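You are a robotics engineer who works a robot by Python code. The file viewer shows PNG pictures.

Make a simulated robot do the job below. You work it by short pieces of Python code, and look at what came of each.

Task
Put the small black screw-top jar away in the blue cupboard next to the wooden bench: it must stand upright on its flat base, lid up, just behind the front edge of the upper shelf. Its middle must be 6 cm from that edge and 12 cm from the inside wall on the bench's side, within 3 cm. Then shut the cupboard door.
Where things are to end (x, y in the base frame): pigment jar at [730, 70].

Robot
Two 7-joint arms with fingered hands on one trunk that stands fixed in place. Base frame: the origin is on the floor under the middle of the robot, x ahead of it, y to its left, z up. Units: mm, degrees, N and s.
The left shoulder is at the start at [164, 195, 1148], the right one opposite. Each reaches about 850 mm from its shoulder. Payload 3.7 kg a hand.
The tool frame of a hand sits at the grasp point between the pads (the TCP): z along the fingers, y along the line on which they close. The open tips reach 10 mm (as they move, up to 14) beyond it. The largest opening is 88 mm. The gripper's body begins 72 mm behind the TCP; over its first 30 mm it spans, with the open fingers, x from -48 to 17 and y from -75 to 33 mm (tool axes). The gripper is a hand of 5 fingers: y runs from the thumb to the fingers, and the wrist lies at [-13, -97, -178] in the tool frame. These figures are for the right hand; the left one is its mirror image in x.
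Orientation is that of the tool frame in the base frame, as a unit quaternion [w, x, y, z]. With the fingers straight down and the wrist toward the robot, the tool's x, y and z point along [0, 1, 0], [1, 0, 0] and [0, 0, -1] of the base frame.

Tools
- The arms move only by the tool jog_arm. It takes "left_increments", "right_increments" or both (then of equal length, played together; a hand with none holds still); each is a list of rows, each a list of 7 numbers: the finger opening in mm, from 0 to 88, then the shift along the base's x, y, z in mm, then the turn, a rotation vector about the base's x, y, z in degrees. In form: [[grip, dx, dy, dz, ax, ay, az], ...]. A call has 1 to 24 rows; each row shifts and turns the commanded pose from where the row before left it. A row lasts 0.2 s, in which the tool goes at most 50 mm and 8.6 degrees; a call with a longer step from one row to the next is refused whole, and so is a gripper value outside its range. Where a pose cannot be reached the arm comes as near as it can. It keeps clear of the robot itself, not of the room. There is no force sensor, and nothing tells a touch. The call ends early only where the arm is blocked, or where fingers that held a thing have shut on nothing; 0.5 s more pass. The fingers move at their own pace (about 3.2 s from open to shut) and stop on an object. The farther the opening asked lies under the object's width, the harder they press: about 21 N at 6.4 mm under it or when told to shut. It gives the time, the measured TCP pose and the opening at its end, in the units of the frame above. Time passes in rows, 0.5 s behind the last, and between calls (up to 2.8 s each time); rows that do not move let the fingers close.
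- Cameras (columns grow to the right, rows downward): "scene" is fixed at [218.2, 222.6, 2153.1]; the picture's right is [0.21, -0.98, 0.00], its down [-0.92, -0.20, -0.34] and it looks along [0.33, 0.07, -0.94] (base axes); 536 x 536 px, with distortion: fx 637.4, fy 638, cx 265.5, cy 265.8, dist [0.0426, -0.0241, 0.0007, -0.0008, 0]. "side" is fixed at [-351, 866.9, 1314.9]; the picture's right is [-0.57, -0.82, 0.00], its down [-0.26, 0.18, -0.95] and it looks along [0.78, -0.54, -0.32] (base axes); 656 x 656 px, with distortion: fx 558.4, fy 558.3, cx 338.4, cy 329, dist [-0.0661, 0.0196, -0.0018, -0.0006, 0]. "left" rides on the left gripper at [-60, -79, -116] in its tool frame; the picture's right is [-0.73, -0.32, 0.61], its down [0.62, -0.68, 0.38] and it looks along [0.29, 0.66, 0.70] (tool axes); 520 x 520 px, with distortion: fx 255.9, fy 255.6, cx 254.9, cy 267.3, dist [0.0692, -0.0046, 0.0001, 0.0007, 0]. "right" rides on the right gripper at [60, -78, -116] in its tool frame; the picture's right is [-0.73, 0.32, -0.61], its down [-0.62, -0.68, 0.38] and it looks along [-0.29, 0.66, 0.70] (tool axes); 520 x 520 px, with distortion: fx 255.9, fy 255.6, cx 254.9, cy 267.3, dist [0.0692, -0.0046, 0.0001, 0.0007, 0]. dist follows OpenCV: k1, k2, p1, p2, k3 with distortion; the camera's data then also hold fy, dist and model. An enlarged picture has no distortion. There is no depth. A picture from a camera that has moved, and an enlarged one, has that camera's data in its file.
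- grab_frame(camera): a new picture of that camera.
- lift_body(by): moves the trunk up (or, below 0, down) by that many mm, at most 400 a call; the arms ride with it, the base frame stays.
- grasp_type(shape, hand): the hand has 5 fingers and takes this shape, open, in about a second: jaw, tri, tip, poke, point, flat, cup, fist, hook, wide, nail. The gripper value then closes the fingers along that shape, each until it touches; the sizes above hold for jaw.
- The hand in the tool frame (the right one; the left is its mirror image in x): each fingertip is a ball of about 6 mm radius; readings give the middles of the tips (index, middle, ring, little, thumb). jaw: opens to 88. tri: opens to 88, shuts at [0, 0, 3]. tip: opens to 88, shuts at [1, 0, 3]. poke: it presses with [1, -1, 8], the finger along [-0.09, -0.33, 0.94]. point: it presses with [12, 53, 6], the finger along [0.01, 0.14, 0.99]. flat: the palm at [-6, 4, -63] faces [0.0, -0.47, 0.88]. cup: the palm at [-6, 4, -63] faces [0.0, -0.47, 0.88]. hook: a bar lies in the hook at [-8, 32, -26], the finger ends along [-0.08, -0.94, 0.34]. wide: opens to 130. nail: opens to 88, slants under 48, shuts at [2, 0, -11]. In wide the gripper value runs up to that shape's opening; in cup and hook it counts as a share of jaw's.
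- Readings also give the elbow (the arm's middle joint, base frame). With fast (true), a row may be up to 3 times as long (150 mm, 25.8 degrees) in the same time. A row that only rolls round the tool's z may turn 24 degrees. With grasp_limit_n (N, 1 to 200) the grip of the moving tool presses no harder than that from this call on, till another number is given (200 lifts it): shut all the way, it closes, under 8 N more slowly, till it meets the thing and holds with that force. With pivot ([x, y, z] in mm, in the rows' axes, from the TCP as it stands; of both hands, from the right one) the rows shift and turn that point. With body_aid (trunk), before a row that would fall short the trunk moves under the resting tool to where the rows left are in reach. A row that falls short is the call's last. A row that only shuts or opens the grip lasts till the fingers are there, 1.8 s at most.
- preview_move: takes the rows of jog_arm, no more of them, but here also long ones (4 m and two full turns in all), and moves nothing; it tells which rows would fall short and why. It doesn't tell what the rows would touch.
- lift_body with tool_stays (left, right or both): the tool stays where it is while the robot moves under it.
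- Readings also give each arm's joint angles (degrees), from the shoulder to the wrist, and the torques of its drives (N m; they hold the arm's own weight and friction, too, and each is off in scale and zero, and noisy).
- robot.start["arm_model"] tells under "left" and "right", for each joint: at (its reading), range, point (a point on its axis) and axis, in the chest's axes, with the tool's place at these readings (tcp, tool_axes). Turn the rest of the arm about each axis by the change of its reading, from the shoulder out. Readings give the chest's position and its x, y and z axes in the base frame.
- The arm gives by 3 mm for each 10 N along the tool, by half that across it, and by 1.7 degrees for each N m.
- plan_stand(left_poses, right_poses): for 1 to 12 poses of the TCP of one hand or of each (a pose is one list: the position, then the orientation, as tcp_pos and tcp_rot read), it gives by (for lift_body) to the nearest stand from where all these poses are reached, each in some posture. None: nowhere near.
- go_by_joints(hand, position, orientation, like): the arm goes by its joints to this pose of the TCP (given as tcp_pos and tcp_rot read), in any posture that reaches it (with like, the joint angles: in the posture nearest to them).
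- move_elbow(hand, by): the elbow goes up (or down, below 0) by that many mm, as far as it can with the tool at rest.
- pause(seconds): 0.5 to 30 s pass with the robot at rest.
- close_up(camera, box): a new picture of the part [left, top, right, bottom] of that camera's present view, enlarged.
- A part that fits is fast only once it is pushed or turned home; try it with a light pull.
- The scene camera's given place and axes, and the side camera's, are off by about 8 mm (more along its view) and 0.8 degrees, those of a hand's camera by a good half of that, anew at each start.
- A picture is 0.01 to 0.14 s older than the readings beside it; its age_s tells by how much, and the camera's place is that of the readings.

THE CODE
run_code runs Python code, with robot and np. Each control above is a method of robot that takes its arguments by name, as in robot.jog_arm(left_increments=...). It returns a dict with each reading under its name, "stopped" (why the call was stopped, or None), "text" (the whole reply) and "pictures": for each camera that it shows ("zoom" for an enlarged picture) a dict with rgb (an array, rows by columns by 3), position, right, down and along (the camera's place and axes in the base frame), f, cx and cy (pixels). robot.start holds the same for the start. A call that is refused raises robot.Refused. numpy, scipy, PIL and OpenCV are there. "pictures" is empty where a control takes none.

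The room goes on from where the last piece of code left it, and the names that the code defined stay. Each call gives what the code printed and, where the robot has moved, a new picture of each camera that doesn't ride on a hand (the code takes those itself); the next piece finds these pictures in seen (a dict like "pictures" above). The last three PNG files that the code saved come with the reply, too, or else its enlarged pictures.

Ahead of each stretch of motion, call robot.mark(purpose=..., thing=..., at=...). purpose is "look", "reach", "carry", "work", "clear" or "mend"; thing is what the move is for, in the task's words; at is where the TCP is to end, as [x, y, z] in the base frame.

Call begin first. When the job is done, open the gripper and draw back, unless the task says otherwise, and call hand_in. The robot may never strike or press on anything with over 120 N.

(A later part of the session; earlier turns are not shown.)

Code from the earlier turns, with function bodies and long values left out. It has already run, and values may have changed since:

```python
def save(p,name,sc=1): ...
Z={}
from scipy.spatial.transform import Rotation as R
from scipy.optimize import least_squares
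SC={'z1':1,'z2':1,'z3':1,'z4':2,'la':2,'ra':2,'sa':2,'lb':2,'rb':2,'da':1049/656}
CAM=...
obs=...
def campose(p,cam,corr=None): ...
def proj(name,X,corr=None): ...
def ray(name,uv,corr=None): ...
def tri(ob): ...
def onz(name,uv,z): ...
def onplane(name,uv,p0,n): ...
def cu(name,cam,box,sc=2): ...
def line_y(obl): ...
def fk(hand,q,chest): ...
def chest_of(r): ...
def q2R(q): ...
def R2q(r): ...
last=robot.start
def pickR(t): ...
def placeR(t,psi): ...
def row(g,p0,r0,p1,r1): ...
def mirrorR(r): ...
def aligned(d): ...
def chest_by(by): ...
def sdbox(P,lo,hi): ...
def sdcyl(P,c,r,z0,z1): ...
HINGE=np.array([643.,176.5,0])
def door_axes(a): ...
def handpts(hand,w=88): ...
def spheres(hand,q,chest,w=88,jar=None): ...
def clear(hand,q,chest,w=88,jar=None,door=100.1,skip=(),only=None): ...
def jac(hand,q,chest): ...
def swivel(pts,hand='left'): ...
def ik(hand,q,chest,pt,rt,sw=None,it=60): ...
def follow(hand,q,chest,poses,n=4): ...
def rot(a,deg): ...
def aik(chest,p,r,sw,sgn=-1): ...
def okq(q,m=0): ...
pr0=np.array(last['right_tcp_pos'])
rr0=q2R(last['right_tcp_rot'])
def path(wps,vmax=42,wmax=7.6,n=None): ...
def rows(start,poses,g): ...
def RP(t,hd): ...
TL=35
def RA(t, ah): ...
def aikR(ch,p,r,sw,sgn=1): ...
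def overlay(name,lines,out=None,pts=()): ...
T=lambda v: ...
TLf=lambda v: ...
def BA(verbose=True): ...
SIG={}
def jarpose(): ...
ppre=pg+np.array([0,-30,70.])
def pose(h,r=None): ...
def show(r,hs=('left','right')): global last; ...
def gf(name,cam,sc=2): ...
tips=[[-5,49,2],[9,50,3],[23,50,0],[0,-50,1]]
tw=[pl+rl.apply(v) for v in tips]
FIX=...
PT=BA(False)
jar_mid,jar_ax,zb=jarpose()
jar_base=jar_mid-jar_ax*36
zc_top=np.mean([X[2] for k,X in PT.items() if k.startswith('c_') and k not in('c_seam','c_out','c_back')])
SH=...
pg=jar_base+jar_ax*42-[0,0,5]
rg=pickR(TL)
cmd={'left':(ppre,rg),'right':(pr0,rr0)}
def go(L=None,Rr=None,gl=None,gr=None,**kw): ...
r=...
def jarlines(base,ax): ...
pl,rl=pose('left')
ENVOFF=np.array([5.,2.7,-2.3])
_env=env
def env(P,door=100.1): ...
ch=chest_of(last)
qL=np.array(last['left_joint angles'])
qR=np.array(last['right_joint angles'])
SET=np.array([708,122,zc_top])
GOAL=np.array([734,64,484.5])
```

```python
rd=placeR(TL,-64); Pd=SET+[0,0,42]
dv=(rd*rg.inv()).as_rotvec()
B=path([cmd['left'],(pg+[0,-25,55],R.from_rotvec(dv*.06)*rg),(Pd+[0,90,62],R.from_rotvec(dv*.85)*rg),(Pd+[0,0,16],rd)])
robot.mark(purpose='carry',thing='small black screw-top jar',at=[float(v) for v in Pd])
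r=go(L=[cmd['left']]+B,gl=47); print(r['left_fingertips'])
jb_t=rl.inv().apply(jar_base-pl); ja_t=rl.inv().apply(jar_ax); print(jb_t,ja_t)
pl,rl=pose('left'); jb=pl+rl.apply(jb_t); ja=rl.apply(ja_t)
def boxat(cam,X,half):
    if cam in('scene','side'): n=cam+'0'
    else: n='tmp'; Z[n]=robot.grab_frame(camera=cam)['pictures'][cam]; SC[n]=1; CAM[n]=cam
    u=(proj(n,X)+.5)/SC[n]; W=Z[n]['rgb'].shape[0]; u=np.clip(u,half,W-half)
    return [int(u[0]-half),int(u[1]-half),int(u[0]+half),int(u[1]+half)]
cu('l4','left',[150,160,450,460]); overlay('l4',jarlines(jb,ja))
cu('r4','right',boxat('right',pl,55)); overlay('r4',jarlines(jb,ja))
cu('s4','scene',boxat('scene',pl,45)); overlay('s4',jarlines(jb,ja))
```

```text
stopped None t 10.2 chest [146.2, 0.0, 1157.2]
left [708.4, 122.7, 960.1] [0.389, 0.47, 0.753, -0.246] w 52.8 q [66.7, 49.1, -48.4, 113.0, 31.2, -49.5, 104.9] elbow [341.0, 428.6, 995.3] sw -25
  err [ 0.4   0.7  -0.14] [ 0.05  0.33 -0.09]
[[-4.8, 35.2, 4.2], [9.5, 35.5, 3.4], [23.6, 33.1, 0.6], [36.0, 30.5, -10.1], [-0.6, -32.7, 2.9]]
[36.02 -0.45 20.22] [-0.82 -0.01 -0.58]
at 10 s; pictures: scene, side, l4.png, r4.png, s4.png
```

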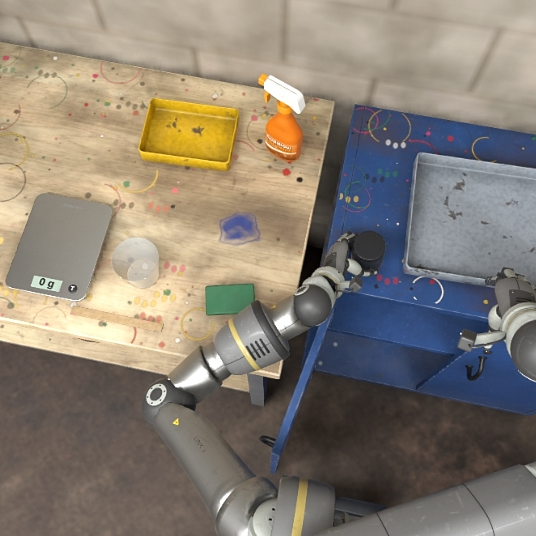

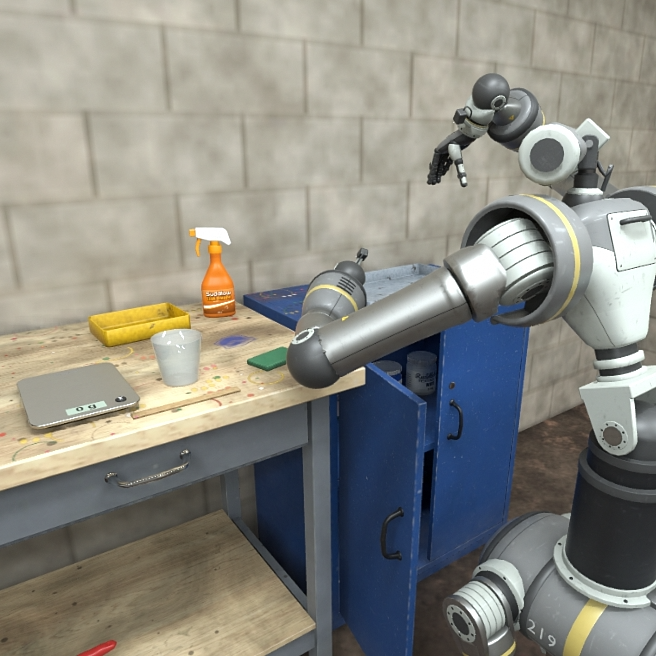

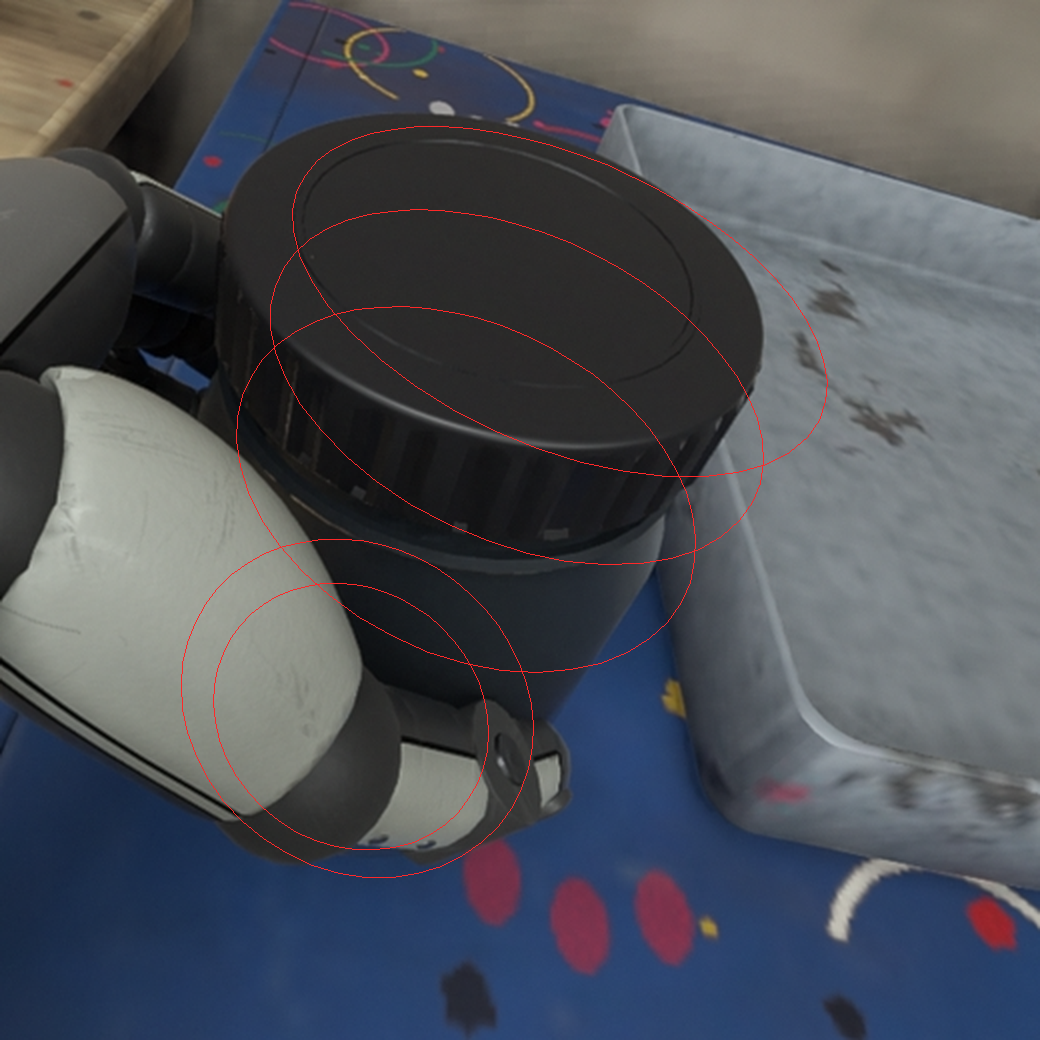

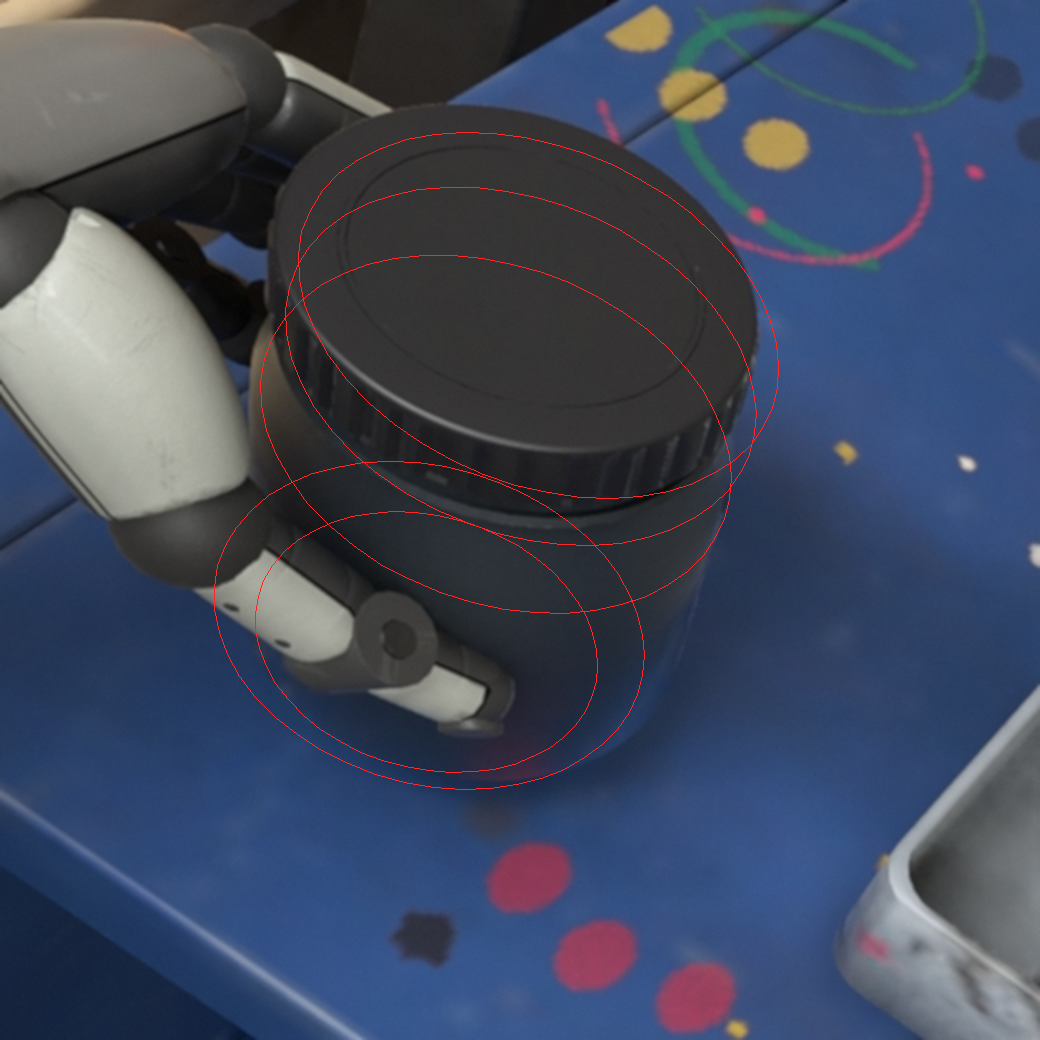

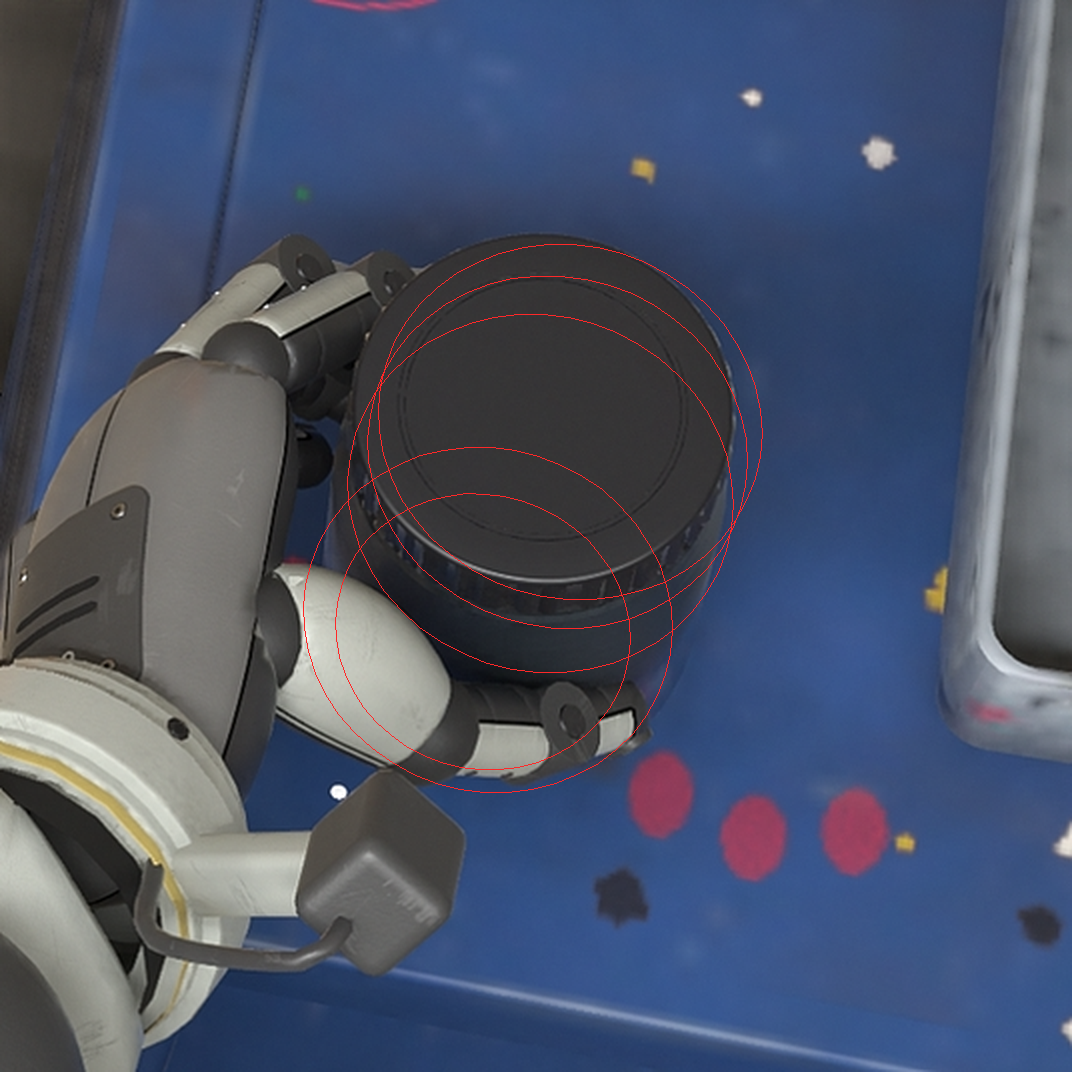

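```python
for k,uv in{'c_r1':(492,880),'c_r3':(664,917),'c_red':(991,923),'c_y':(420,73)}.items(): obs[k]['l4']=uv
for k,uv in{'c_r1':(529,877),'c_r3':(695,997),'c_y3':(776,144)}.items(): obs[k]['r4']=uv
for k,uv in{'c_r1':(661,795),'c_r3':(855,831),'c_w':(878,152)}.items(): obs[k]['s4']=uv
SIG.update(l4=4,r4=6,s4=2.5)
PT=BA(False)
zc_top=np.mean([X[2] for k,X in PT.items() if k.startswith('c_') and k not in('c_seam','c_out','c_back')]); print(zc_top,[(proj('l4',PT[k])-obs[k]['l4']).round() for k in('c_r1','c_r3','c_red','c_y')])
def fitjar(ring,sil,top0):
    def res(x):
        c=x[:3]; a=np.array([x[3],x[4],1]);a/=np.linalg.norm(a); r=[]
        for n,L in ring.items():
            for uv in L: r.append(np.linalg.norm(onplane(n,uv,c,a)-c)-x[5])
        for n,L in sil.items():
            for uv in L:
                o,d=ray(n,uv); nn=np.cross(d,a);nn/=np.linalg.norm(nn); r.append(abs((c-o)@nn)-31.5)
        return r
    s=least_squares(res,list(top0)+[0,0,22],loss='soft_l1',f_scale=.5); x=s.x; a=np.array([x[3],x[4],1]);a/=np.linalg.norm(a)
    print('top',x[:3],'axis',a*100,'tilt',np.degrees(np.arccos(a[2])),'r',x[5],'rms',np.std(s.fun)); return x[:3],a
top,ja=fitjar({'l4':[(303,225),(340,158),(430,141),(560,168),(660,235),(692,300),(660,362),(540,386),(400,340),(325,275)],
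 'r4':[(346,240),(380,175),(480,146),(600,175),(697,268),(704,320),(660,385),(560,407),(440,375),(370,310)],
 's4':[(403,410),(440,320),(545,280),(650,320),(683,410),(645,500),(545,540),(440,497)]},
 {'r4':[(250,400),(725,520),(690,640),(668,705)],'s4':[(331,490),(725,540),(686,680)],'l4':[(652,575),(560,708)]},jb+ja*99)
JH=99.3; jb=top-ja*JH; print('base',jb)
for n in('l4','r4','s4'): overlay(n,jarlines(jb,ja))
```

```text
scene [-3.54 -2.83 12.79  0.2  -0.21  0.45]
side [-5.11 -2.26 -4.21 -0.01  0.29  0.41]
left [-8.77  0.19 10.9  -0.22  0.06 -0.01]
right [ 0.05 -1.6   6.7   0.02 -0.07 -0.1 ]
c_seam [648.4  183.64 901.08] 1.3
b_red [890.89 325.9  901.8 ] 1.1
b_p2 [623.16 510.67 901.78] 0.9
901.4566967159038 [array([ 7., -1.]), array([10.,  1.]), array([12.,  1.]), array([ 3., -1.])]
top [ 707.39  132.42 1016.18] axis [-3.6   8.49 99.57] tilt 5.292925703991035 r 22.320664543865416 rms 0.6686556817732661
base [710.97 123.99 917.3 ]
at 10 s; pictures: l4.png, r4.png, s4.png
```

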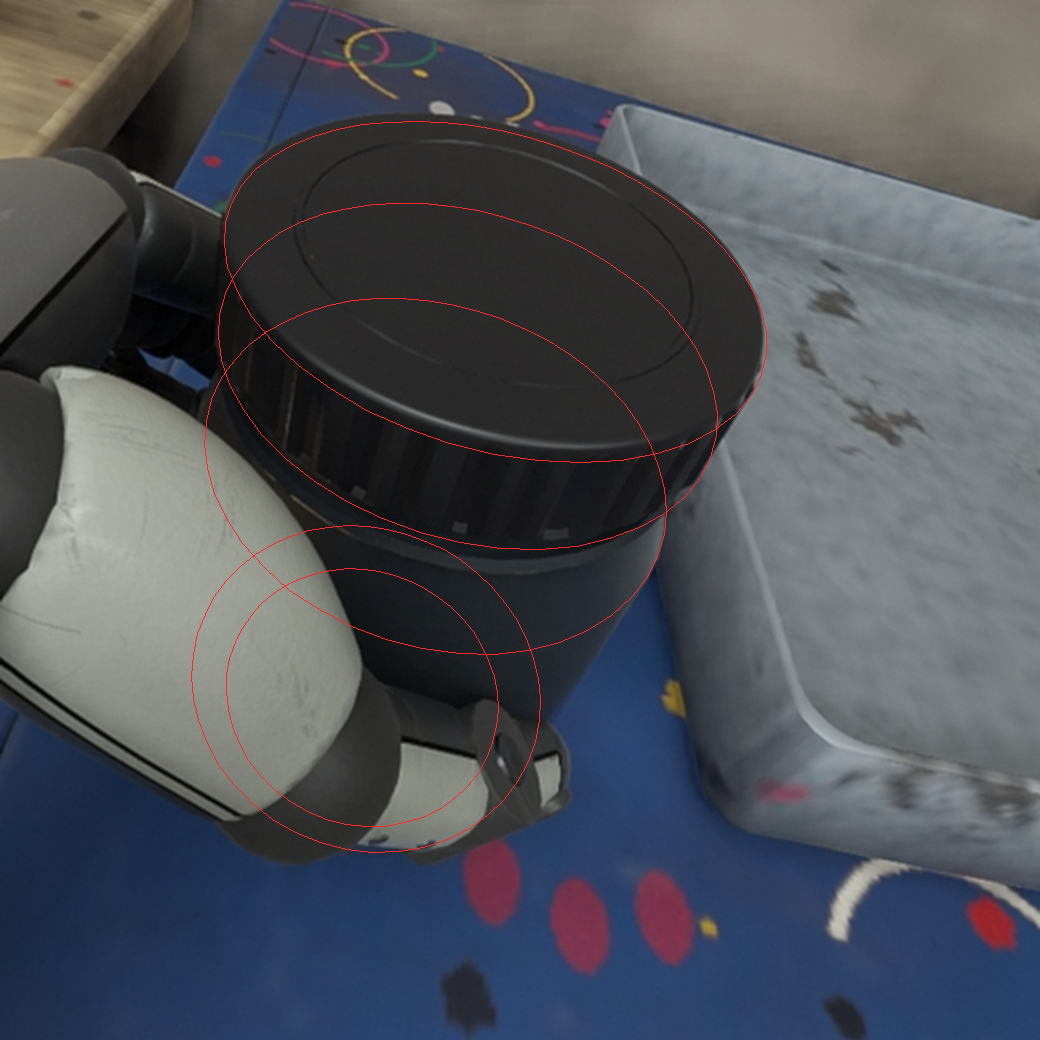

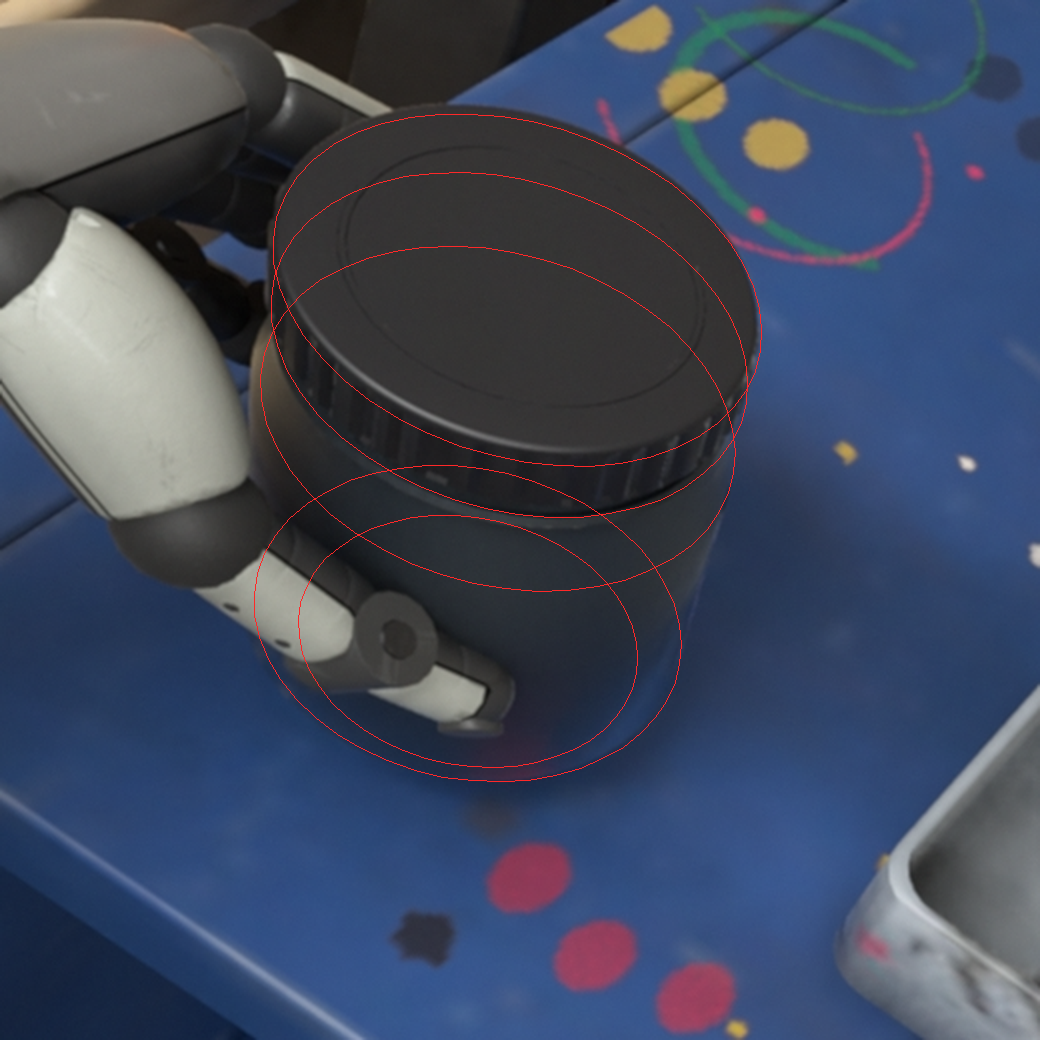

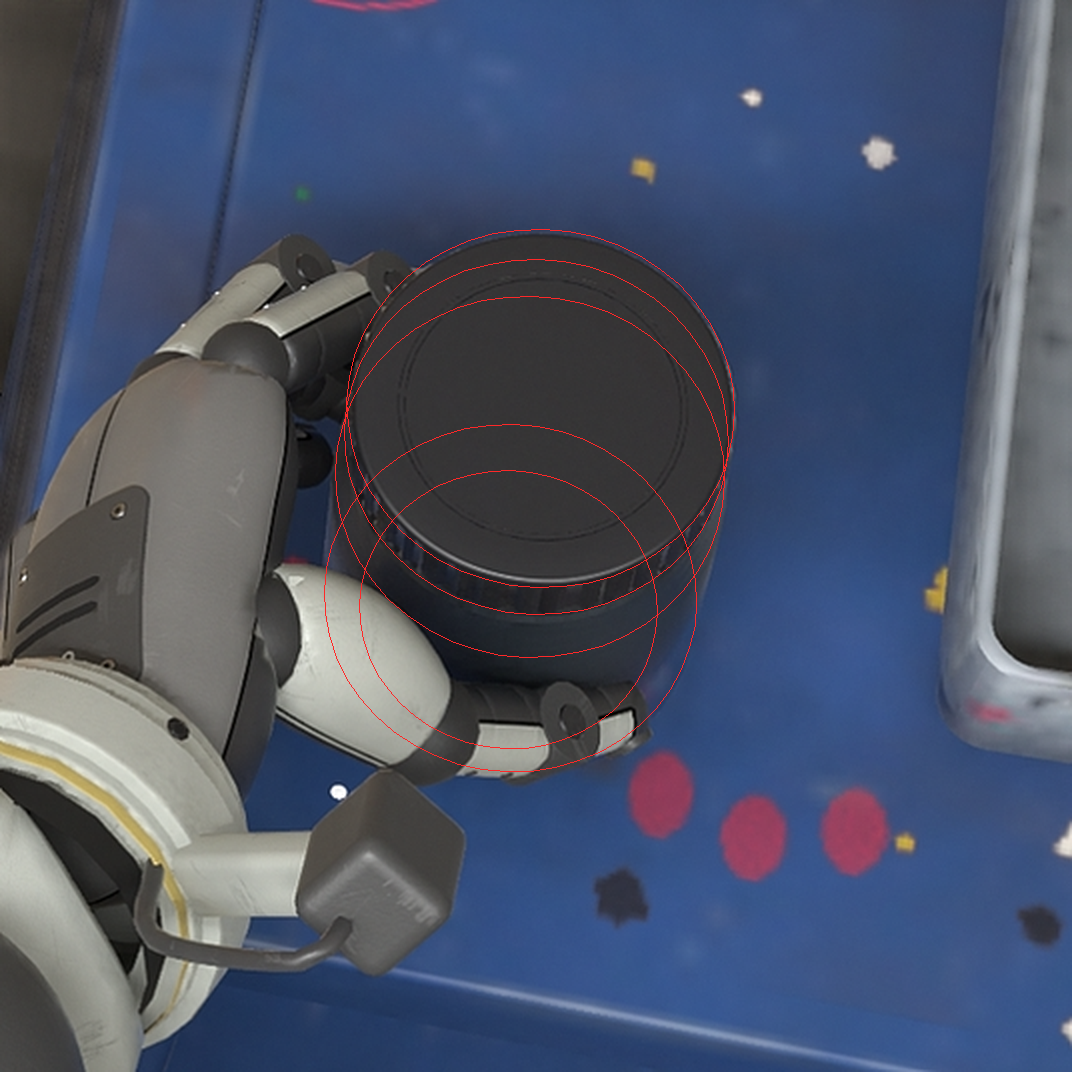

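```python
v=np.cross(ja,[0,0,1]); Rc=R.from_rotvec(v/np.linalg.norm(v)*np.arccos(ja[2])*.95)
tgt=np.array([jb[0],jb[1],zc_top-.5]); pn=tgt+Rc.apply(pl-jb); pn=cmd['left'][0]+(pn-pl); rn=Rc*cmd['left'][1]
robot.mark(purpose='carry',thing='small black screw-top jar',at=[float(v) for v in pn])
r=go(L=path([cmd['left'],(pn+[0,0,5],rn),(pn,rn)],vmax=7,wmax=4),gl=47)
cu('r5','right',boxat('right',pl,55)); overlay('r5',jarlines(tgt,[0,0,1]))
cu('s5','scene',boxat('scene',pl,45)); overlay('s5',jarlines(tgt,[0,0,1]))
cu('l5','left',[150,160,450,460]); overlay('l5',jarlines(tgt,[0,0,1]))
print(r['left_joint torques'])
```

```text
stopped None t 11.7 chest [146.2, 0.0, 1157.2]
left [711.5, 120.7, 943.6] [0.358, 0.483, 0.768, -0.224] w 52.9 q [67.9, 47.6, -50.4, 111.9, 30.4, -53.3, 102.5] elbow [346.9, 423.9, 990.1] sw -25
  err [ 2.04  2.15 -0.11] [-0.02  0.17 -0.27]
[14.77, 4.84, 9.33, 3.66, -0.41, 0.75, 0.09]
at 12 s; pictures: scene, side, r5.png, s5.png, l5.png
```

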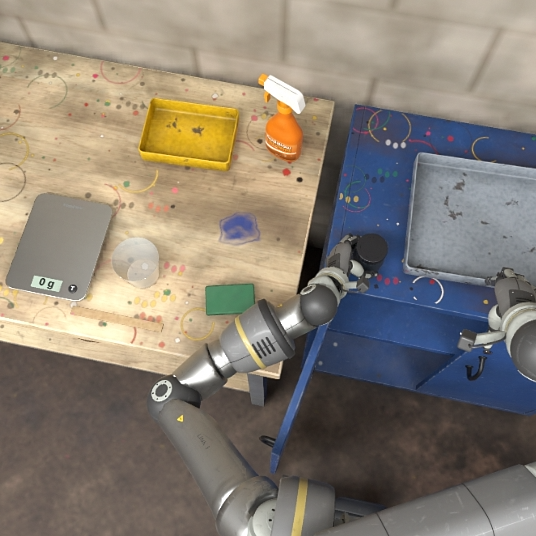

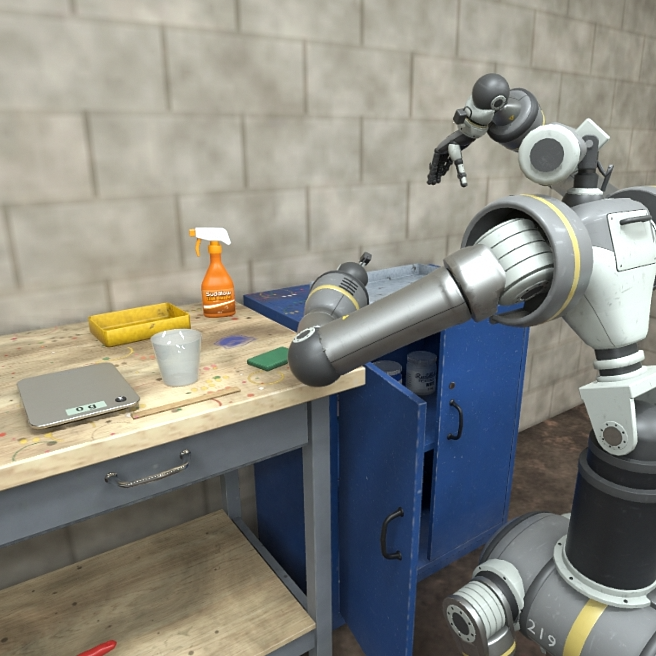

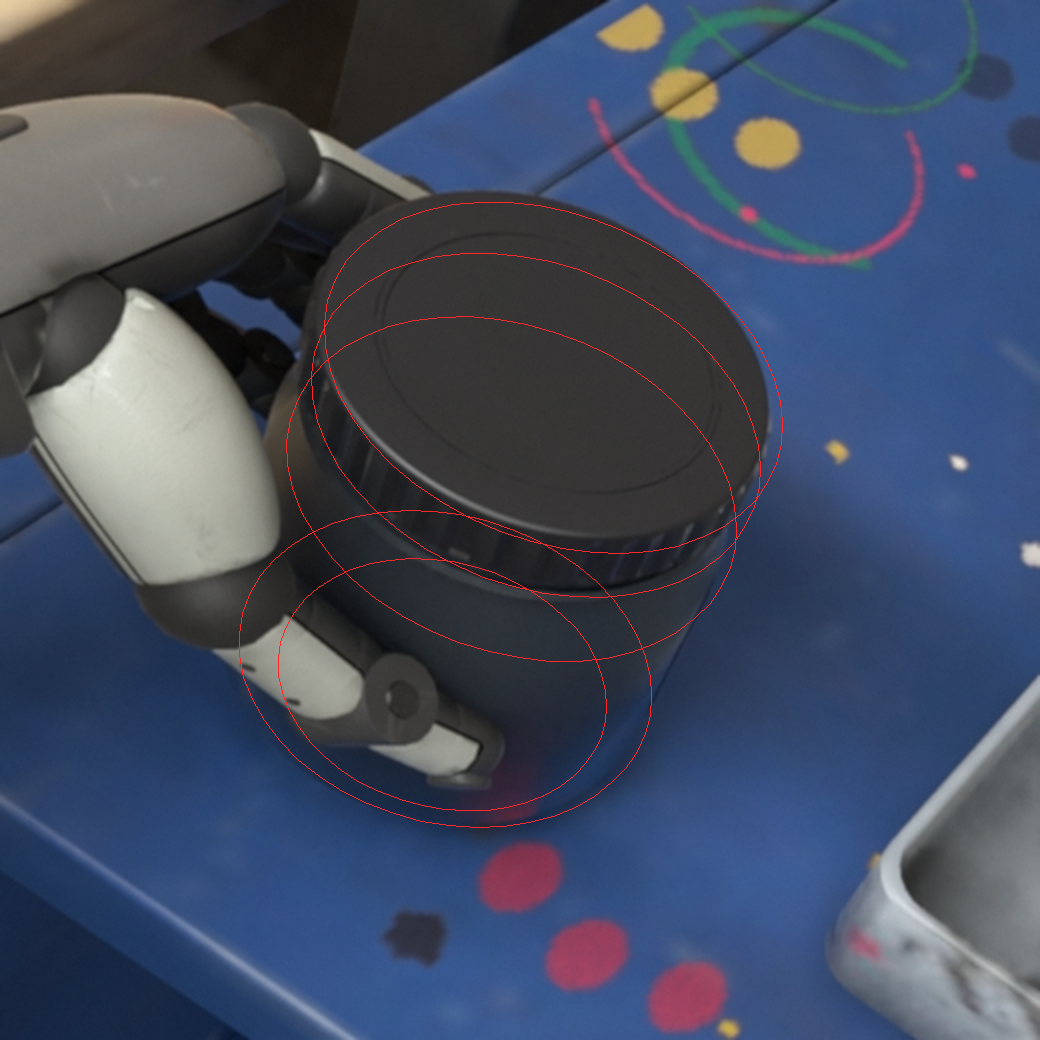

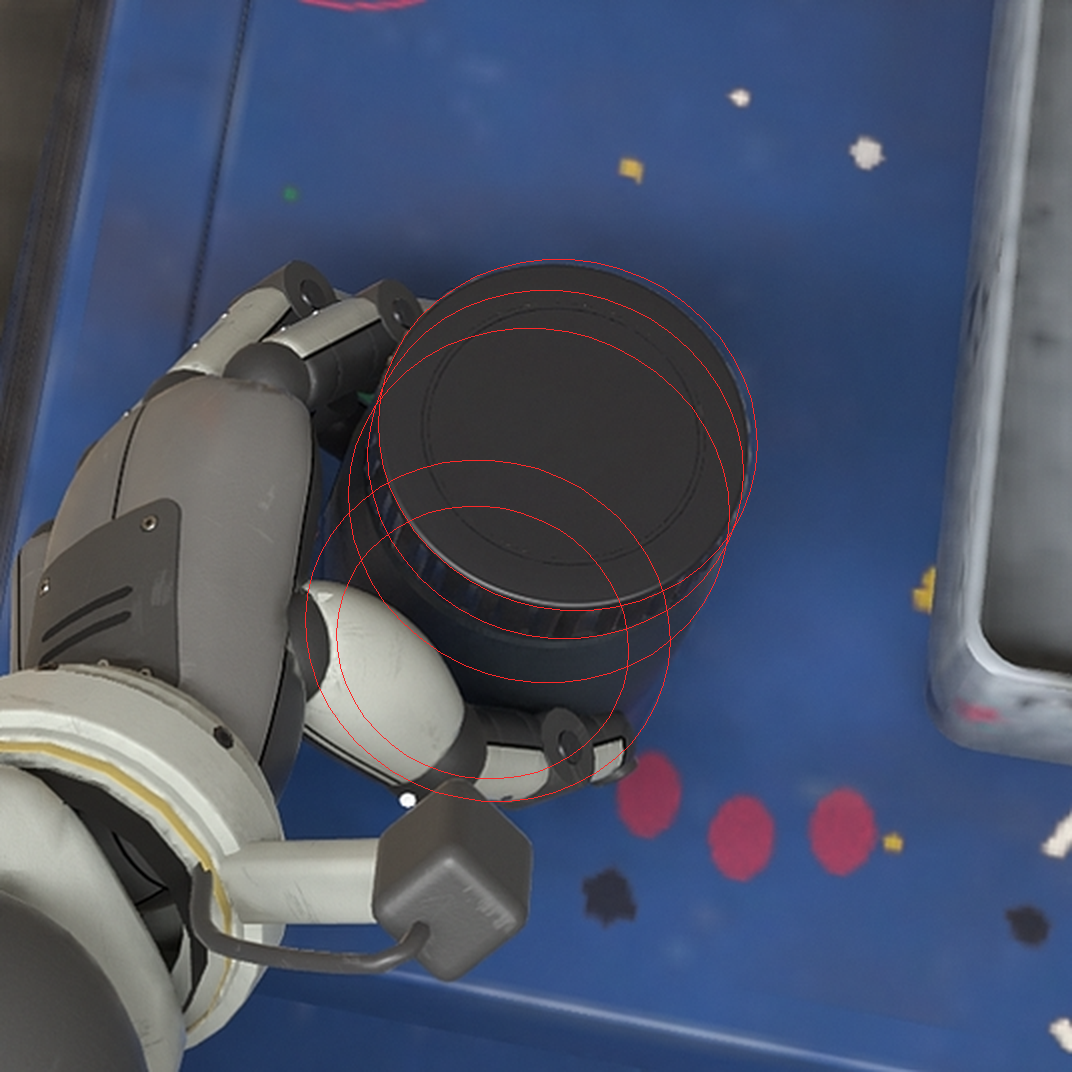

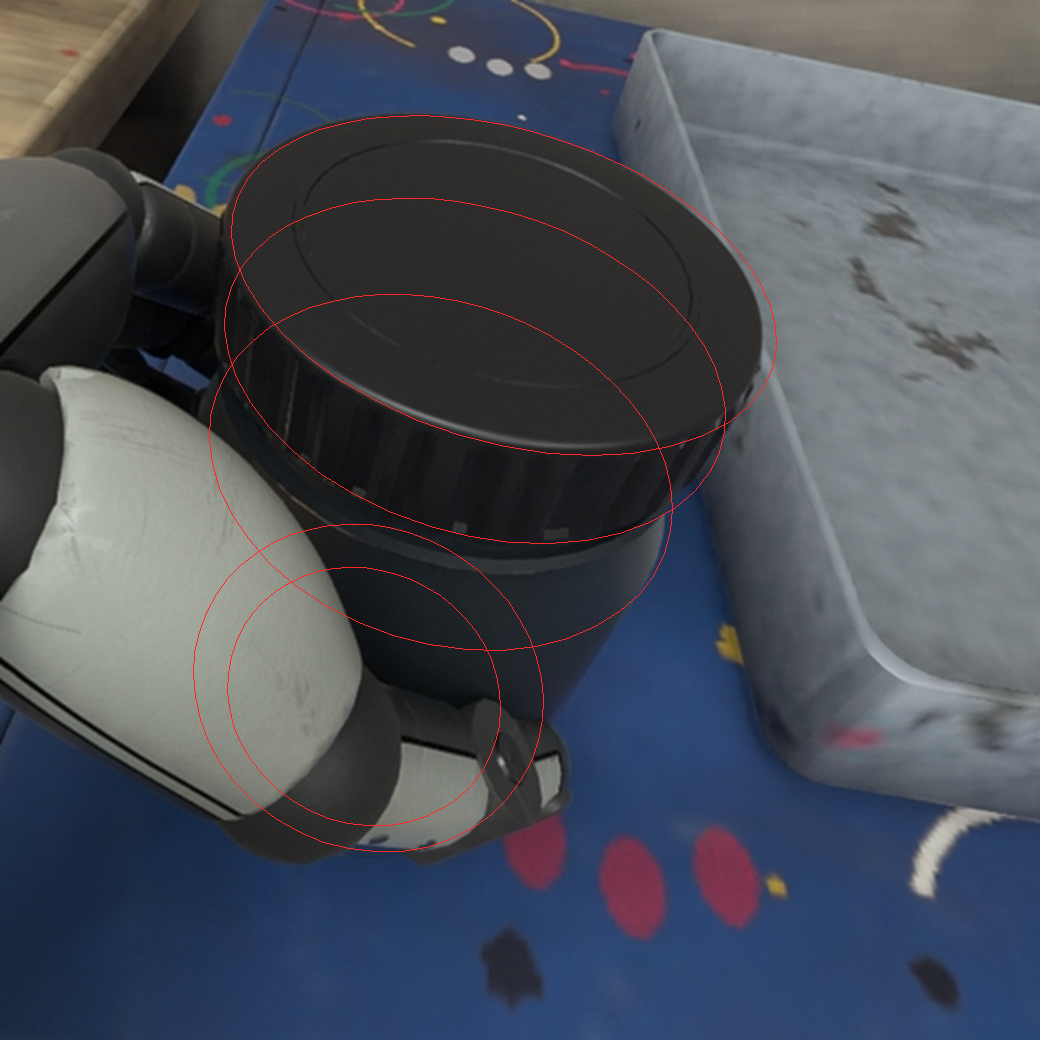

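```python
ENVOFF=np.array([5.3,3.6,-3.])
dh=tri({'z4':(350,187),'la':(324,747),'ra':(112,335),'da':(780,549)}); df=tri({'z4':(92,868),'db':(546,514)}); print(dh,df,np.linalg.norm(df-dh),np.degrees(np.arctan2(dh[0]-df[0],dh[1]-df[1])))
HG=HINGE+ENVOFF*[1,1,0]
rdown=R.from_matrix(np.array([[0,1,0],[1,0,0],[0,0,-1.]]).T)
def LO(h,p,roll): # heading, pitch of tool z, roll about the hand's own axis (thumb up positive)
    return R.from_euler('z',h,degrees=True)*R.from_euler('y',-(90-p),degrees=True)*rdown*R.from_rotvec(-np.radians(roll)*np.array([0,.6,.8]))
HP=handpts('left',88)
def doorpose(a,rr,rho,zt,gap=0):
    u,n=door_axes(a); P=rr.apply(HP[:,:3]); tips_=[0,4,8,12]
    lead=min(P[i]@n-6 for i in tips_)
    p=HG+u*(rho-P[4]@u)+n*(gap-lead); p[2]=zt-P[4][2]; return p,rr
ch2=chest_by(-25); res=[]
for h0 in(-110,-95,-80,-65):
  for p_ in(60,75,85):
    for ro in(-15,0,15,30):
        P_,rr=doorpose(100,LO(h0,p_,ro),285,845,15)
        q=aik(ch2,P_,rr,-20)
        if q is None: continue
        C_,r_,nm_=spheres('left',q,ch2); e_=env(C_); dd=e_['door']-r_; tipn=[nm_.index('h%d'%i) for i in(0,4,8,12)]
        print(h0,p_,ro,P_.round(),q.round(),'OK ' if okq(q,3) else 'LIM','bench %.0f'%(e_['bench']-r_).min(),'tips',dd[tipn].round(),'rest %.0f'%np.delete(dd,tipn).min(),'rot %.0f'%np.degrees((rr*rn.inv()).magnitude()),fk('left',q,ch2)[2][3].round())
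```

```text
[645.17 181.67 874.75] [309.06 241.21 874.58] 341.3447334135954 100.04468618363059
-110 60 -15 [388. 294. 822.] [   6.   56.   14.  110.  123. -101. -109.] OK  bench -18 tips [20. 16. 14. 18.] rest 20 rot 140 [144. 474. 943.]
-110 60 0 [378. 296. 823.] [   5.   55.   15.  110.  123. -101.  -94.] OK  bench -17 tips [17. 14. 14. 19.] rest 20 rot 129 [141. 474. 942.]
-110 60 15 [369. 297. 826.] [   5.   55.   15.  110.  123. -101.  -79.] OK  bench -15 tips [15. 13. 14. 21.] rest 19 rot 119 [139. 473. 942.]
-110 60 30 [360. 298. 831.] [   4.   55.   16.  110.  123. -101.  -64.] OK  bench -12 tips [13. 14. 16. 24.] rest 19 rot 109 [137. 472. 941.]
-110 75 -15 [390. 300. 834.] [   2.   59.   21.  120.  114.  -98. -103.] OK  bench 16 tips [22. 17. 14. 14.] rest 16 rot 146 [139. 485. 961.]
-110 75 0 [380. 301. 835.] [  2.  58.  21. 120. 114. -98. -88.] OK  bench 13 tips [18. 15. 14. 15.] rest 15 rot 134 [137. 484. 961.]
-110 75 15 [370. 301. 838.] [  1.  58.  21. 120. 113. -98. -73.] OK  bench 11 tips [14. 13. 14. 18.] rest 14 rot 123 [134. 483. 960.]
-110 75 30 [361. 302. 843.] [  0.  58.  22. 120. 114. -98. -58.] OK  bench 9 tips [13. 15. 18. 24.] rest 15 rot 112 [132. 483. 960.]
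-110 85 -15 [391. 305. 843.] [  1.  60.  24. 126. 107. -97. -98.] OK  bench 25 tips [26. 21. 16. 14.] rest 15 rot 150 [139. 490. 972.]
-110 85 0 [380. 303. 844.] [  0.  60.  24. 127. 107. -97. -82.] OK  bench 28 tips [19. 17. 14. 14.] rest 12 rot 138 [137. 490. 971.]
-110 85 15 [370. 301. 846.] [ -1.  60.  24. 127. 107. -96. -67.] OK  bench 22 tips [13. 14. 14. 16.] rest 11 rot 126 [134. 489. 971.]
-110 85 30 [361. 303. 850.] [ -2.  60.  26. 127. 107. -97. -53.] OK  bench 16 tips [13. 16. 20. 24.] rest 11 rot 115 [131. 489. 971.]
-95 60 -15 [376. 295. 822.] [  -8.   50.   28.  115.  122.  -92. -105.] OK  bench 21 tips [14. 13. 15. 22.] rest 20 rot 128 [ 88. 458. 940.]
-95 60 0 [366. 296. 823.] [ -8.  49.  28. 115. 122. -93. -90.] OK  bench 22 tips [13. 14. 17. 26.] rest 20 rot 116 [ 86. 457. 939.]
-95 60 15 [357. 297. 826.] [ -9.  49.  29. 115. 122. -93. -75.] OK  bench 24 tips [13. 16. 20. 30.] rest 20 rot 105 [ 84. 456. 939.]
-95 60 30 [349. 297. 831.] [ -9.  49.  29. 115. 122. -93. -60.] OK  bench 24 tips [13. 17. 22. 35.] rest 21 rot 95 [ 81. 455. 939.]
-95 75 -15 [377. 300. 834.] [-11.  53.  33. 125. 112. -90. -96.] OK  bench 37 tips [15. 14. 13. 17.] rest 15 rot 133 [ 88. 470. 958.]
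-95 75 0 [367. 301. 835.] [-11.  52.  34. 125. 112. -90. -81.] OK  bench 33 tips [13. 14. 16. 22.] rest 15 rot 121 [ 85. 469. 958.]
-95 75 15 [357. 302. 838.] [-12.  52.  34. 125. 112. -91. -66.] OK  bench 28 tips [13. 17. 21. 29.] rest 15 rot 109 [ 83. 468. 958.]
-95 75 30 [349. 301. 843.] [-12.  52.  35. 125. 112. -91. -52.] OK  bench 25 tips [13. 18. 25. 35.] rest 16 rot 98 [ 80. 467. 958.]
-95 85 -15 [377. 302. 843.] [-11.  55.  35. 132. 105. -90. -88.] OK  bench 43 tips [16. 15. 13. 14.] rest 11 rot 138 [ 93. 478. 969.]
-95 85 0 [367. 302. 844.] [-12.  55.  36. 132. 105. -90. -74.] OK  bench 35 tips [13. 15. 16. 19.] rest 11 rot 125 [ 90. 477. 969.]
-95 85 15 [358. 303. 846.] [-12.  54.  36. 131. 105. -90. -59.] OK  bench 29 tips [13. 17. 21. 27.] rest 12 rot 112 [ 88. 476. 969.]
-95 85 30 [349. 301. 850.] [-13.  54.  37. 131. 105. -91. -45.] OK  bench 25 tips [13. 20. 26. 35.] rest 13 rot 101 [ 85. 475. 969.]
-80 60 -15 [365. 298. 822.] [ -17.   41.   37.  121.  120.  -84. -100.] OK  bench 48 tips [13. 16. 21. 31.] rest 18 rot 117 [ 34. 429. 937.]
-80 60 0 [355. 297. 823.] [-18.  41.  38. 121. 120. -84. -86.] OK  bench 44 tips [13. 18. 24. 36.] rest 19 rot 104 [ 32. 428. 937.]
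-80 60 15 [346. 295. 826.] [-18.  41.  38. 121. 120. -85. -71.] OK  bench 39 tips [13. 19. 26. 41.] rest 21 rot 92 [ 30. 426. 937.]
-80 60 30 [339. 292. 831.] [-18.  40.  38. 121. 120. -85. -56.] OK  bench 36 tips [13. 20. 28. 44.] rest 22 rot 81 [ 28. 425. 937.]
-80 75 -15 [364. 302. 834.] [-20.  45.  42. 131. 109. -83. -89.] OK  bench 47 tips [13. 16. 19. 25.] rest 14 rot 121 [ 37. 445. 956.]
-80 75 0 [355. 302. 835.] [-20.  45.  42. 130. 109. -83. -74.] OK  bench 42 tips [13. 18. 24. 32.] rest 14 rot 108 [ 35. 444. 955.]
-80 75 15 [346. 299. 838.] [-20.  44.  43. 130. 109. -83. -60.] OK  bench 37 tips [13. 20. 28. 39.] rest 16 rot 96 [ 33. 442. 955.]
-80 75 30 [339. 296. 843.] [-21.  44.  43. 130. 109. -84. -45.] OK  bench 34 tips [13. 21. 31. 45.] rest 18 rot 84 [ 31. 441. 955.]
-80 85 -15 [364. 303. 843.] [-20.  48.  43. 137. 101. -83. -80.] OK  bench 46 tips [13. 16. 18. 20.] rest 10 rot 125 [ 48. 457. 967.]
-80 85 0 [355. 303. 844.] [-20.  48.  44. 136. 101. -84. -66.] OK  bench 41 tips [13. 18. 23. 29.] rest 11 rot 112 [ 45. 456. 966.]
-80 85 15 [346. 301. 846.] [-21.  47.  44. 136. 101. -84. -51.] OK  bench 36 tips [13. 20. 28. 37.] rest 13 rot 99 [ 42. 454. 966.]
-80 85 30 [339. 297. 850.] [-21.  47.  45. 136. 101. -84. -37.] OK  bench 32 tips [13. 22. 32. 44.] rest 15 rot 87 [ 40. 453. 966.]
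-65 60 -15 [354. 298. 822.] [-24.  32.  43. 127. 116. -76. -96.] OK  bench 51 tips [13. 20. 27. 39.] rest 16 rot 106 [-15. 387. 935.]
-65 60 0 [346. 295. 823.] [-24.  31.  43. 127. 116. -76. -81.] OK  bench 48 tips [13. 21. 30. 44.] rest 18 rot 92 [-16. 385. 935.]
-65 60 15 [338. 290. 826.] [-24.  31.  44. 127. 116. -77. -67.] OK  bench 46 tips [13. 22. 32. 49.] rest 20 rot 79 [-18. 383. 934.]
-65 60 30 [331. 285. 831.] [-24.  30.  44. 127. 116. -77. -52.] OK  bench 44 tips [13. 22. 33. 51.] rest 23 rot 67 [-20. 381. 934.]
-65 75 -15 [352. 302. 834.] [-26.  36.  47. 136. 104. -75. -82.] OK  bench 48 tips [13. 19. 26. 33.] rest 12 rot 109 [ -9. 409. 953.]
-65 75 0 [344. 299. 835.] [-26.  36.  47. 136. 104. -76. -67.] OK  bench 46 tips [13. 21. 30. 41.] rest 14 rot 96 [-10. 408. 953.]
-65 75 15 [336. 294. 838.] [-26.  35.  48. 136. 104. -76. -52.] OK  bench 42 tips [13. 23. 33. 47.] rest 16 rot 83 [-12. 406. 953.]
-65 75 30 [330. 288. 843.] [-26.  35.  48. 136. 104. -76. -38.] OK  bench 42 tips [13. 24. 35. 52.] rest 19 rot 70 [-14. 404. 953.]
-65 85 -15 [352. 302. 843.] [-26.  41.  48. 142.  96. -77. -71.] LIM bench 47 tips [13. 19. 25. 30.] rest 9 rot 113 [  6. 429. 964.]
-65 85 0 [343. 300. 844.] [-26.  40.  49. 142.  96. -78. -56.] LIM bench 43 tips [13. 21. 30. 38.] rest 11 rot 99 [  3. 427. 964.]
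-65 85 15 [336. 295. 846.] [-26.  40.  49. 142.  96. -78. -42.] LIM bench 40 tips [13. 23. 34. 46.] rest 14 rot 86 [  1. 425. 964.]
-65 85 30 [331. 289. 850.] [-26.  39.  49. 142.  96. -78. -27.] LIM bench 40 tips [13. 24. 36. 52.] rest 16 rot 73 [ -1. 423. 963.]
at 12 s; pictures: none, as the robot has not moved
```

```python
ch=chest_of(last); qL=np.array(last['left_joint angles']); qR=np.array(last['right_joint angles'])
def slerp(a,b,s): return R.from_rotvec((b*a.inv()).as_rotvec()*s)*a
rs=LO(-78,66,28); Ps,_=doorpose(100,rs,280,845,18)
back=-rn.apply([0,.12,1])
WAIT=(np.array([500,300,1015.]),slerp(rn,rs,.6))
E=path([cmd['left'],(pn+back*75,rn),WAIT]); fe=follow('left',qL,ch,E); print(len(E),fe[-1][0],min(clear('left',q,ch) for q,e in fe))
def jarclear(h,q,ch,base,w=88):
    C_,r_,nm_=spheres(h,q,ch,w); d=sdcyl(C_,base[:2],31.5,base[2],base[2]+99.3)-r_; return round(d.min(),1),nm_[d.argmin()]
print([jarclear('left',q,ch,tgt) for q,e in fe[:6]])
print(robot.preview_move(left_increments=rows(cmd['left'],E,88))['text'].split('\n')[0])
def doorarc(rs,re,rho,zt,As,pw=1.5): return [doorpose(a,slerp(rs,re,((100-max(a,0))/100)**pw),rho,zt) for a in As]
for by in(-25,20):
    c2=chest_by(by); q=follow('left',fe[-1][0],c2,[(WAIT[0]+[0,0,by],WAIT[1])])[-1][0]; print(by,q,clear('left',q,c2))
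    F=path([(WAIT[0]+[0,0,by],WAIT[1]),(np.array([365,305,945.]),rs),(Ps,rs)]); ff=follow('left',q,c2,F); print(' down',len(F),ff[-1],min(clear('left',q,c2,skip=[('door','h')]) for q,e in ff))
    As=np.linspace(100,0,15); G=doorarc(rs,LO(-38,62,15),280,845,As); fg=follow('left',ff[-1][0],c2,G)
    for a,(q,e),(p_,_) in zip(As,fg,G): print('   %.0f'%a,p_.round(),q.round(),'%.4f'%e,fk('left',q,c2)[2][[3,5]].round().ravel(),clear('left',q,c2,door=a,skip=[('door','h')]))
```

```text
11 [ 81.65 103.06 -70.64 120.44 153.95 -36.18 -34.  ] (29.0, 'ctop', 'h8')
[(np.float64(6.7), 'h0'), (np.float64(10.7), 'h0'), (np.float64(30.9), 'h0'), (np.float64(60.0), 'h0'), (np.float64(89.8), 'h0'), (np.float64(113.2), 'h0')]
every row is in reach
-25 [ 85.31 107.03 -70.69 123.52 157.5  -35.84 -37.57] (66.6, 'pad', 'h8')
 down 9 (array([  89.02,  109.14, -105.34,  124.71,  155.75,  -47.24,  -90.99]), np.float64(1.4334027328187716e-07)) (30.4, 'bench', 'h13')
   100 [341. 278. 835.] [  88.  109. -106.  128.  155.  -44.  -90.] 0.0001 [ 111.  520. 1154.  330.  445.  950.] (34.2, 'bench', 'h13')
   93 [335. 242. 835.] [  87.  108. -107.  134.  153.  -36.  -88.] 0.0000 [ 117.  521. 1151.  322.  409.  950.] (40.9, 'bench', 'h14')
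   86 [333. 205. 835.] [  86.  105. -107.  139.  150.  -26.  -86.] 0.0000 [ 132.  524. 1144.  316.  371.  950.] (51.4, 'bench', 'h15')
   79 [336. 168. 834.] [  82.  100. -106.  144.  145.  -16.  -80.] 0.0005 [ 157.  528. 1131.  314.  334.  949.] (62.5, 'bench', 'h20')
   71 [343. 132. 834.] [  85.   92. -110.  144.  132.   -6.  -66.] 0.0177 [ 194.  529. 1104.  324.  304.  937.] (62.2, 'bench', 'h20')
   64 [355.  97. 834.] [ 62.  83. -87. 144.  31.  -6.  36.] 0.0279 [ 226.  522. 1065.  335.  268.  928.] (64.3, 'bench', 'h22')
   57 [371.  64. 833.] [ 49.  73. -70. 144.  24. -18.  43.] 0.0302 [ 239.  506. 1011.  346.  229.  925.] (69.6, 'bench', 'fo1.00')
   50 [390.  33. 833.] [ 42.  63. -60. 144.  24. -29.  41.] 0.0249 [242. 479. 954. 354. 192. 929.] (66.4, 'bench', 'fo0.72')
   43 [412.   6. 832.] [ 38.  52. -54. 144.  23. -40.  38.] 0.0134 [242. 444. 906. 359. 160. 937.] (61.4, 'bench', 'fo0.72')
   36 [436. -18. 832.] [ 39.  44. -53. 143.  20. -48.  39.] 0.0000 [250. 411. 875. 365. 133. 946.] (60.8, 'bench', 'fo0.72')
   29 [464. -39. 831.] [ 41.  38. -53. 139.  16. -52.  40.] 0.0000 [265. 379. 855. 382. 108. 945.] (54.5, 'bench', 'fo0.60')
   21 [493. -57. 830.] [ 43.  32. -53. 135.  13. -54.  40.] 0.0000 [280. 350. 841. 401.  85. 943.] (49.2, 'bench', 'fo0.60')
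   14 [524. -71. 829.] [ 45.  27. -53. 130.  10. -55.  41.] 0.0000 [293. 324. 833. 422.  65. 941.] (49.8, 'bench', 'fo0.60')
   7 [555. -81. 828.] [ 47.  23. -52. 125.   7. -56.  41.] 0.0000 [306. 302. 829. 443.  48. 938.] (31.4, 'ctop', 'h13')
   0 [588. -87. 827.] [ 49.  19. -51. 120.   4. -55.  42.] 0.0000 [317. 282. 827. 465.  33. 935.] (2.1, 'ctop', 'h13')
20 [ 79.09  99.62 -70.43 117.64 150.79 -36.82 -30.66] (110.5, 'pad', 'h8')
 down 10 (array([  75.97,   97.62, -105.11,  115.39,  161.47,  -43.9 ,  -96.96]), np.float64(1.46756875899264e-07)) (29.1, 'bench', 'h13')
   100 [341. 278. 835.] [  76.   97. -105.  118.  161.  -40.  -96.] 0.0001 [ 131.  529. 1170.  330.  445.  950.] (34.2, 'bench', 'h13')
   93 [335. 242. 835.] [  75.   96. -106.  124.  160.  -33.  -95.] 0.0000 [ 137.  529. 1166.  322.  409.  950.] (40.9, 'bench', 'h14')
   86 [333. 205. 835.] [  74.   93. -107.  129.  159.  -24.  -94.] 0.0000 [ 150.  529. 1156.  316.  371.  950.] (51.4, 'bench', 'h15')
   79 [336. 168. 834.] [  73.   89. -108.  133.  158.  -14.  -92.] 0.0000 [ 170.  527. 1142.  314.  334.  950.] (62.8, 'bench', 'h20')
   71 [343. 132. 834.] [  75.   83. -110.  136.  153.   -4.  -86.] 0.0000 [ 197.  522. 1124.  314.  296.  950.] (74.4, 'bench', 'h20')
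   64 [355.  97. 834.] [  80.   76. -116.  138.  153.    6.  -84.] 0.0000 [ 235.  511. 1107.  319.  260.  949.] (82.7, 'bench', 'h22')
   57 [371.  64. 833.] [  81.   68. -116.  138.  156.   16.  -83.] 0.0000 [ 273.  494. 1090.  326.  225.  949.] (92.4, 'bench', 'h23')
   50 [390.  33. 833.] [  82.   61. -115.  137.  159.   24.  -83.] 0.0000 [ 307.  472. 1074.  337.  192.  948.] (80.8, 'bench', 'fo0.72')
   43 [412.   6. 832.] [  82.   54. -113.  135.  161.   30.  -82.] 0.0000 [ 336.  448. 1061.  350.  161.  947.] (64.5, 'bench', 'fo0.72')
   36 [436. -18. 832.] [  82.   48. -112.  131.  163.   36.  -81.] 0.0000 [ 360.  424. 1051.  365.  133.  946.] (54.3, 'bench', 'fo0.72')
   29 [464. -39. 831.] [  85.   42. -112.  128.  164.   40.  -77.] 0.0000 [ 385.  397. 1052.  382.  108.  945.] (47.0, 'bench', 'fo0.60')
   21 [493. -57. 830.] [  89.   36. -115.  123.  164.   44.  -71.] 0.0000 [ 410.  370. 1061.  401.   85.  943.] (47.6, 'bench', 'fo0.60')
   14 [524. -71. 829.] [  94.   30. -118.  118.  164.   47.  -64.] 0.0000 [ 433.  341. 1078.  422.   65.  941.] (58.9, 'bench', 'fo0.60')
   7 [555. -81. 828.] [ 100.   23. -125.  113.  164.   50.  -54.] 0.0001 [ 456.  305. 1107.  443.   48.  938.] (31.4, 'ctop', 'h13')
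   0 [588. -87. 827.] [ 114.    8. -143.  107.  164.   55.  -28.] 0.0038 [ 479.  223. 1178.  466.   36.  933.] (2.5, 'ctop', 'h13')
at 12 s; pictures: scene, side
```

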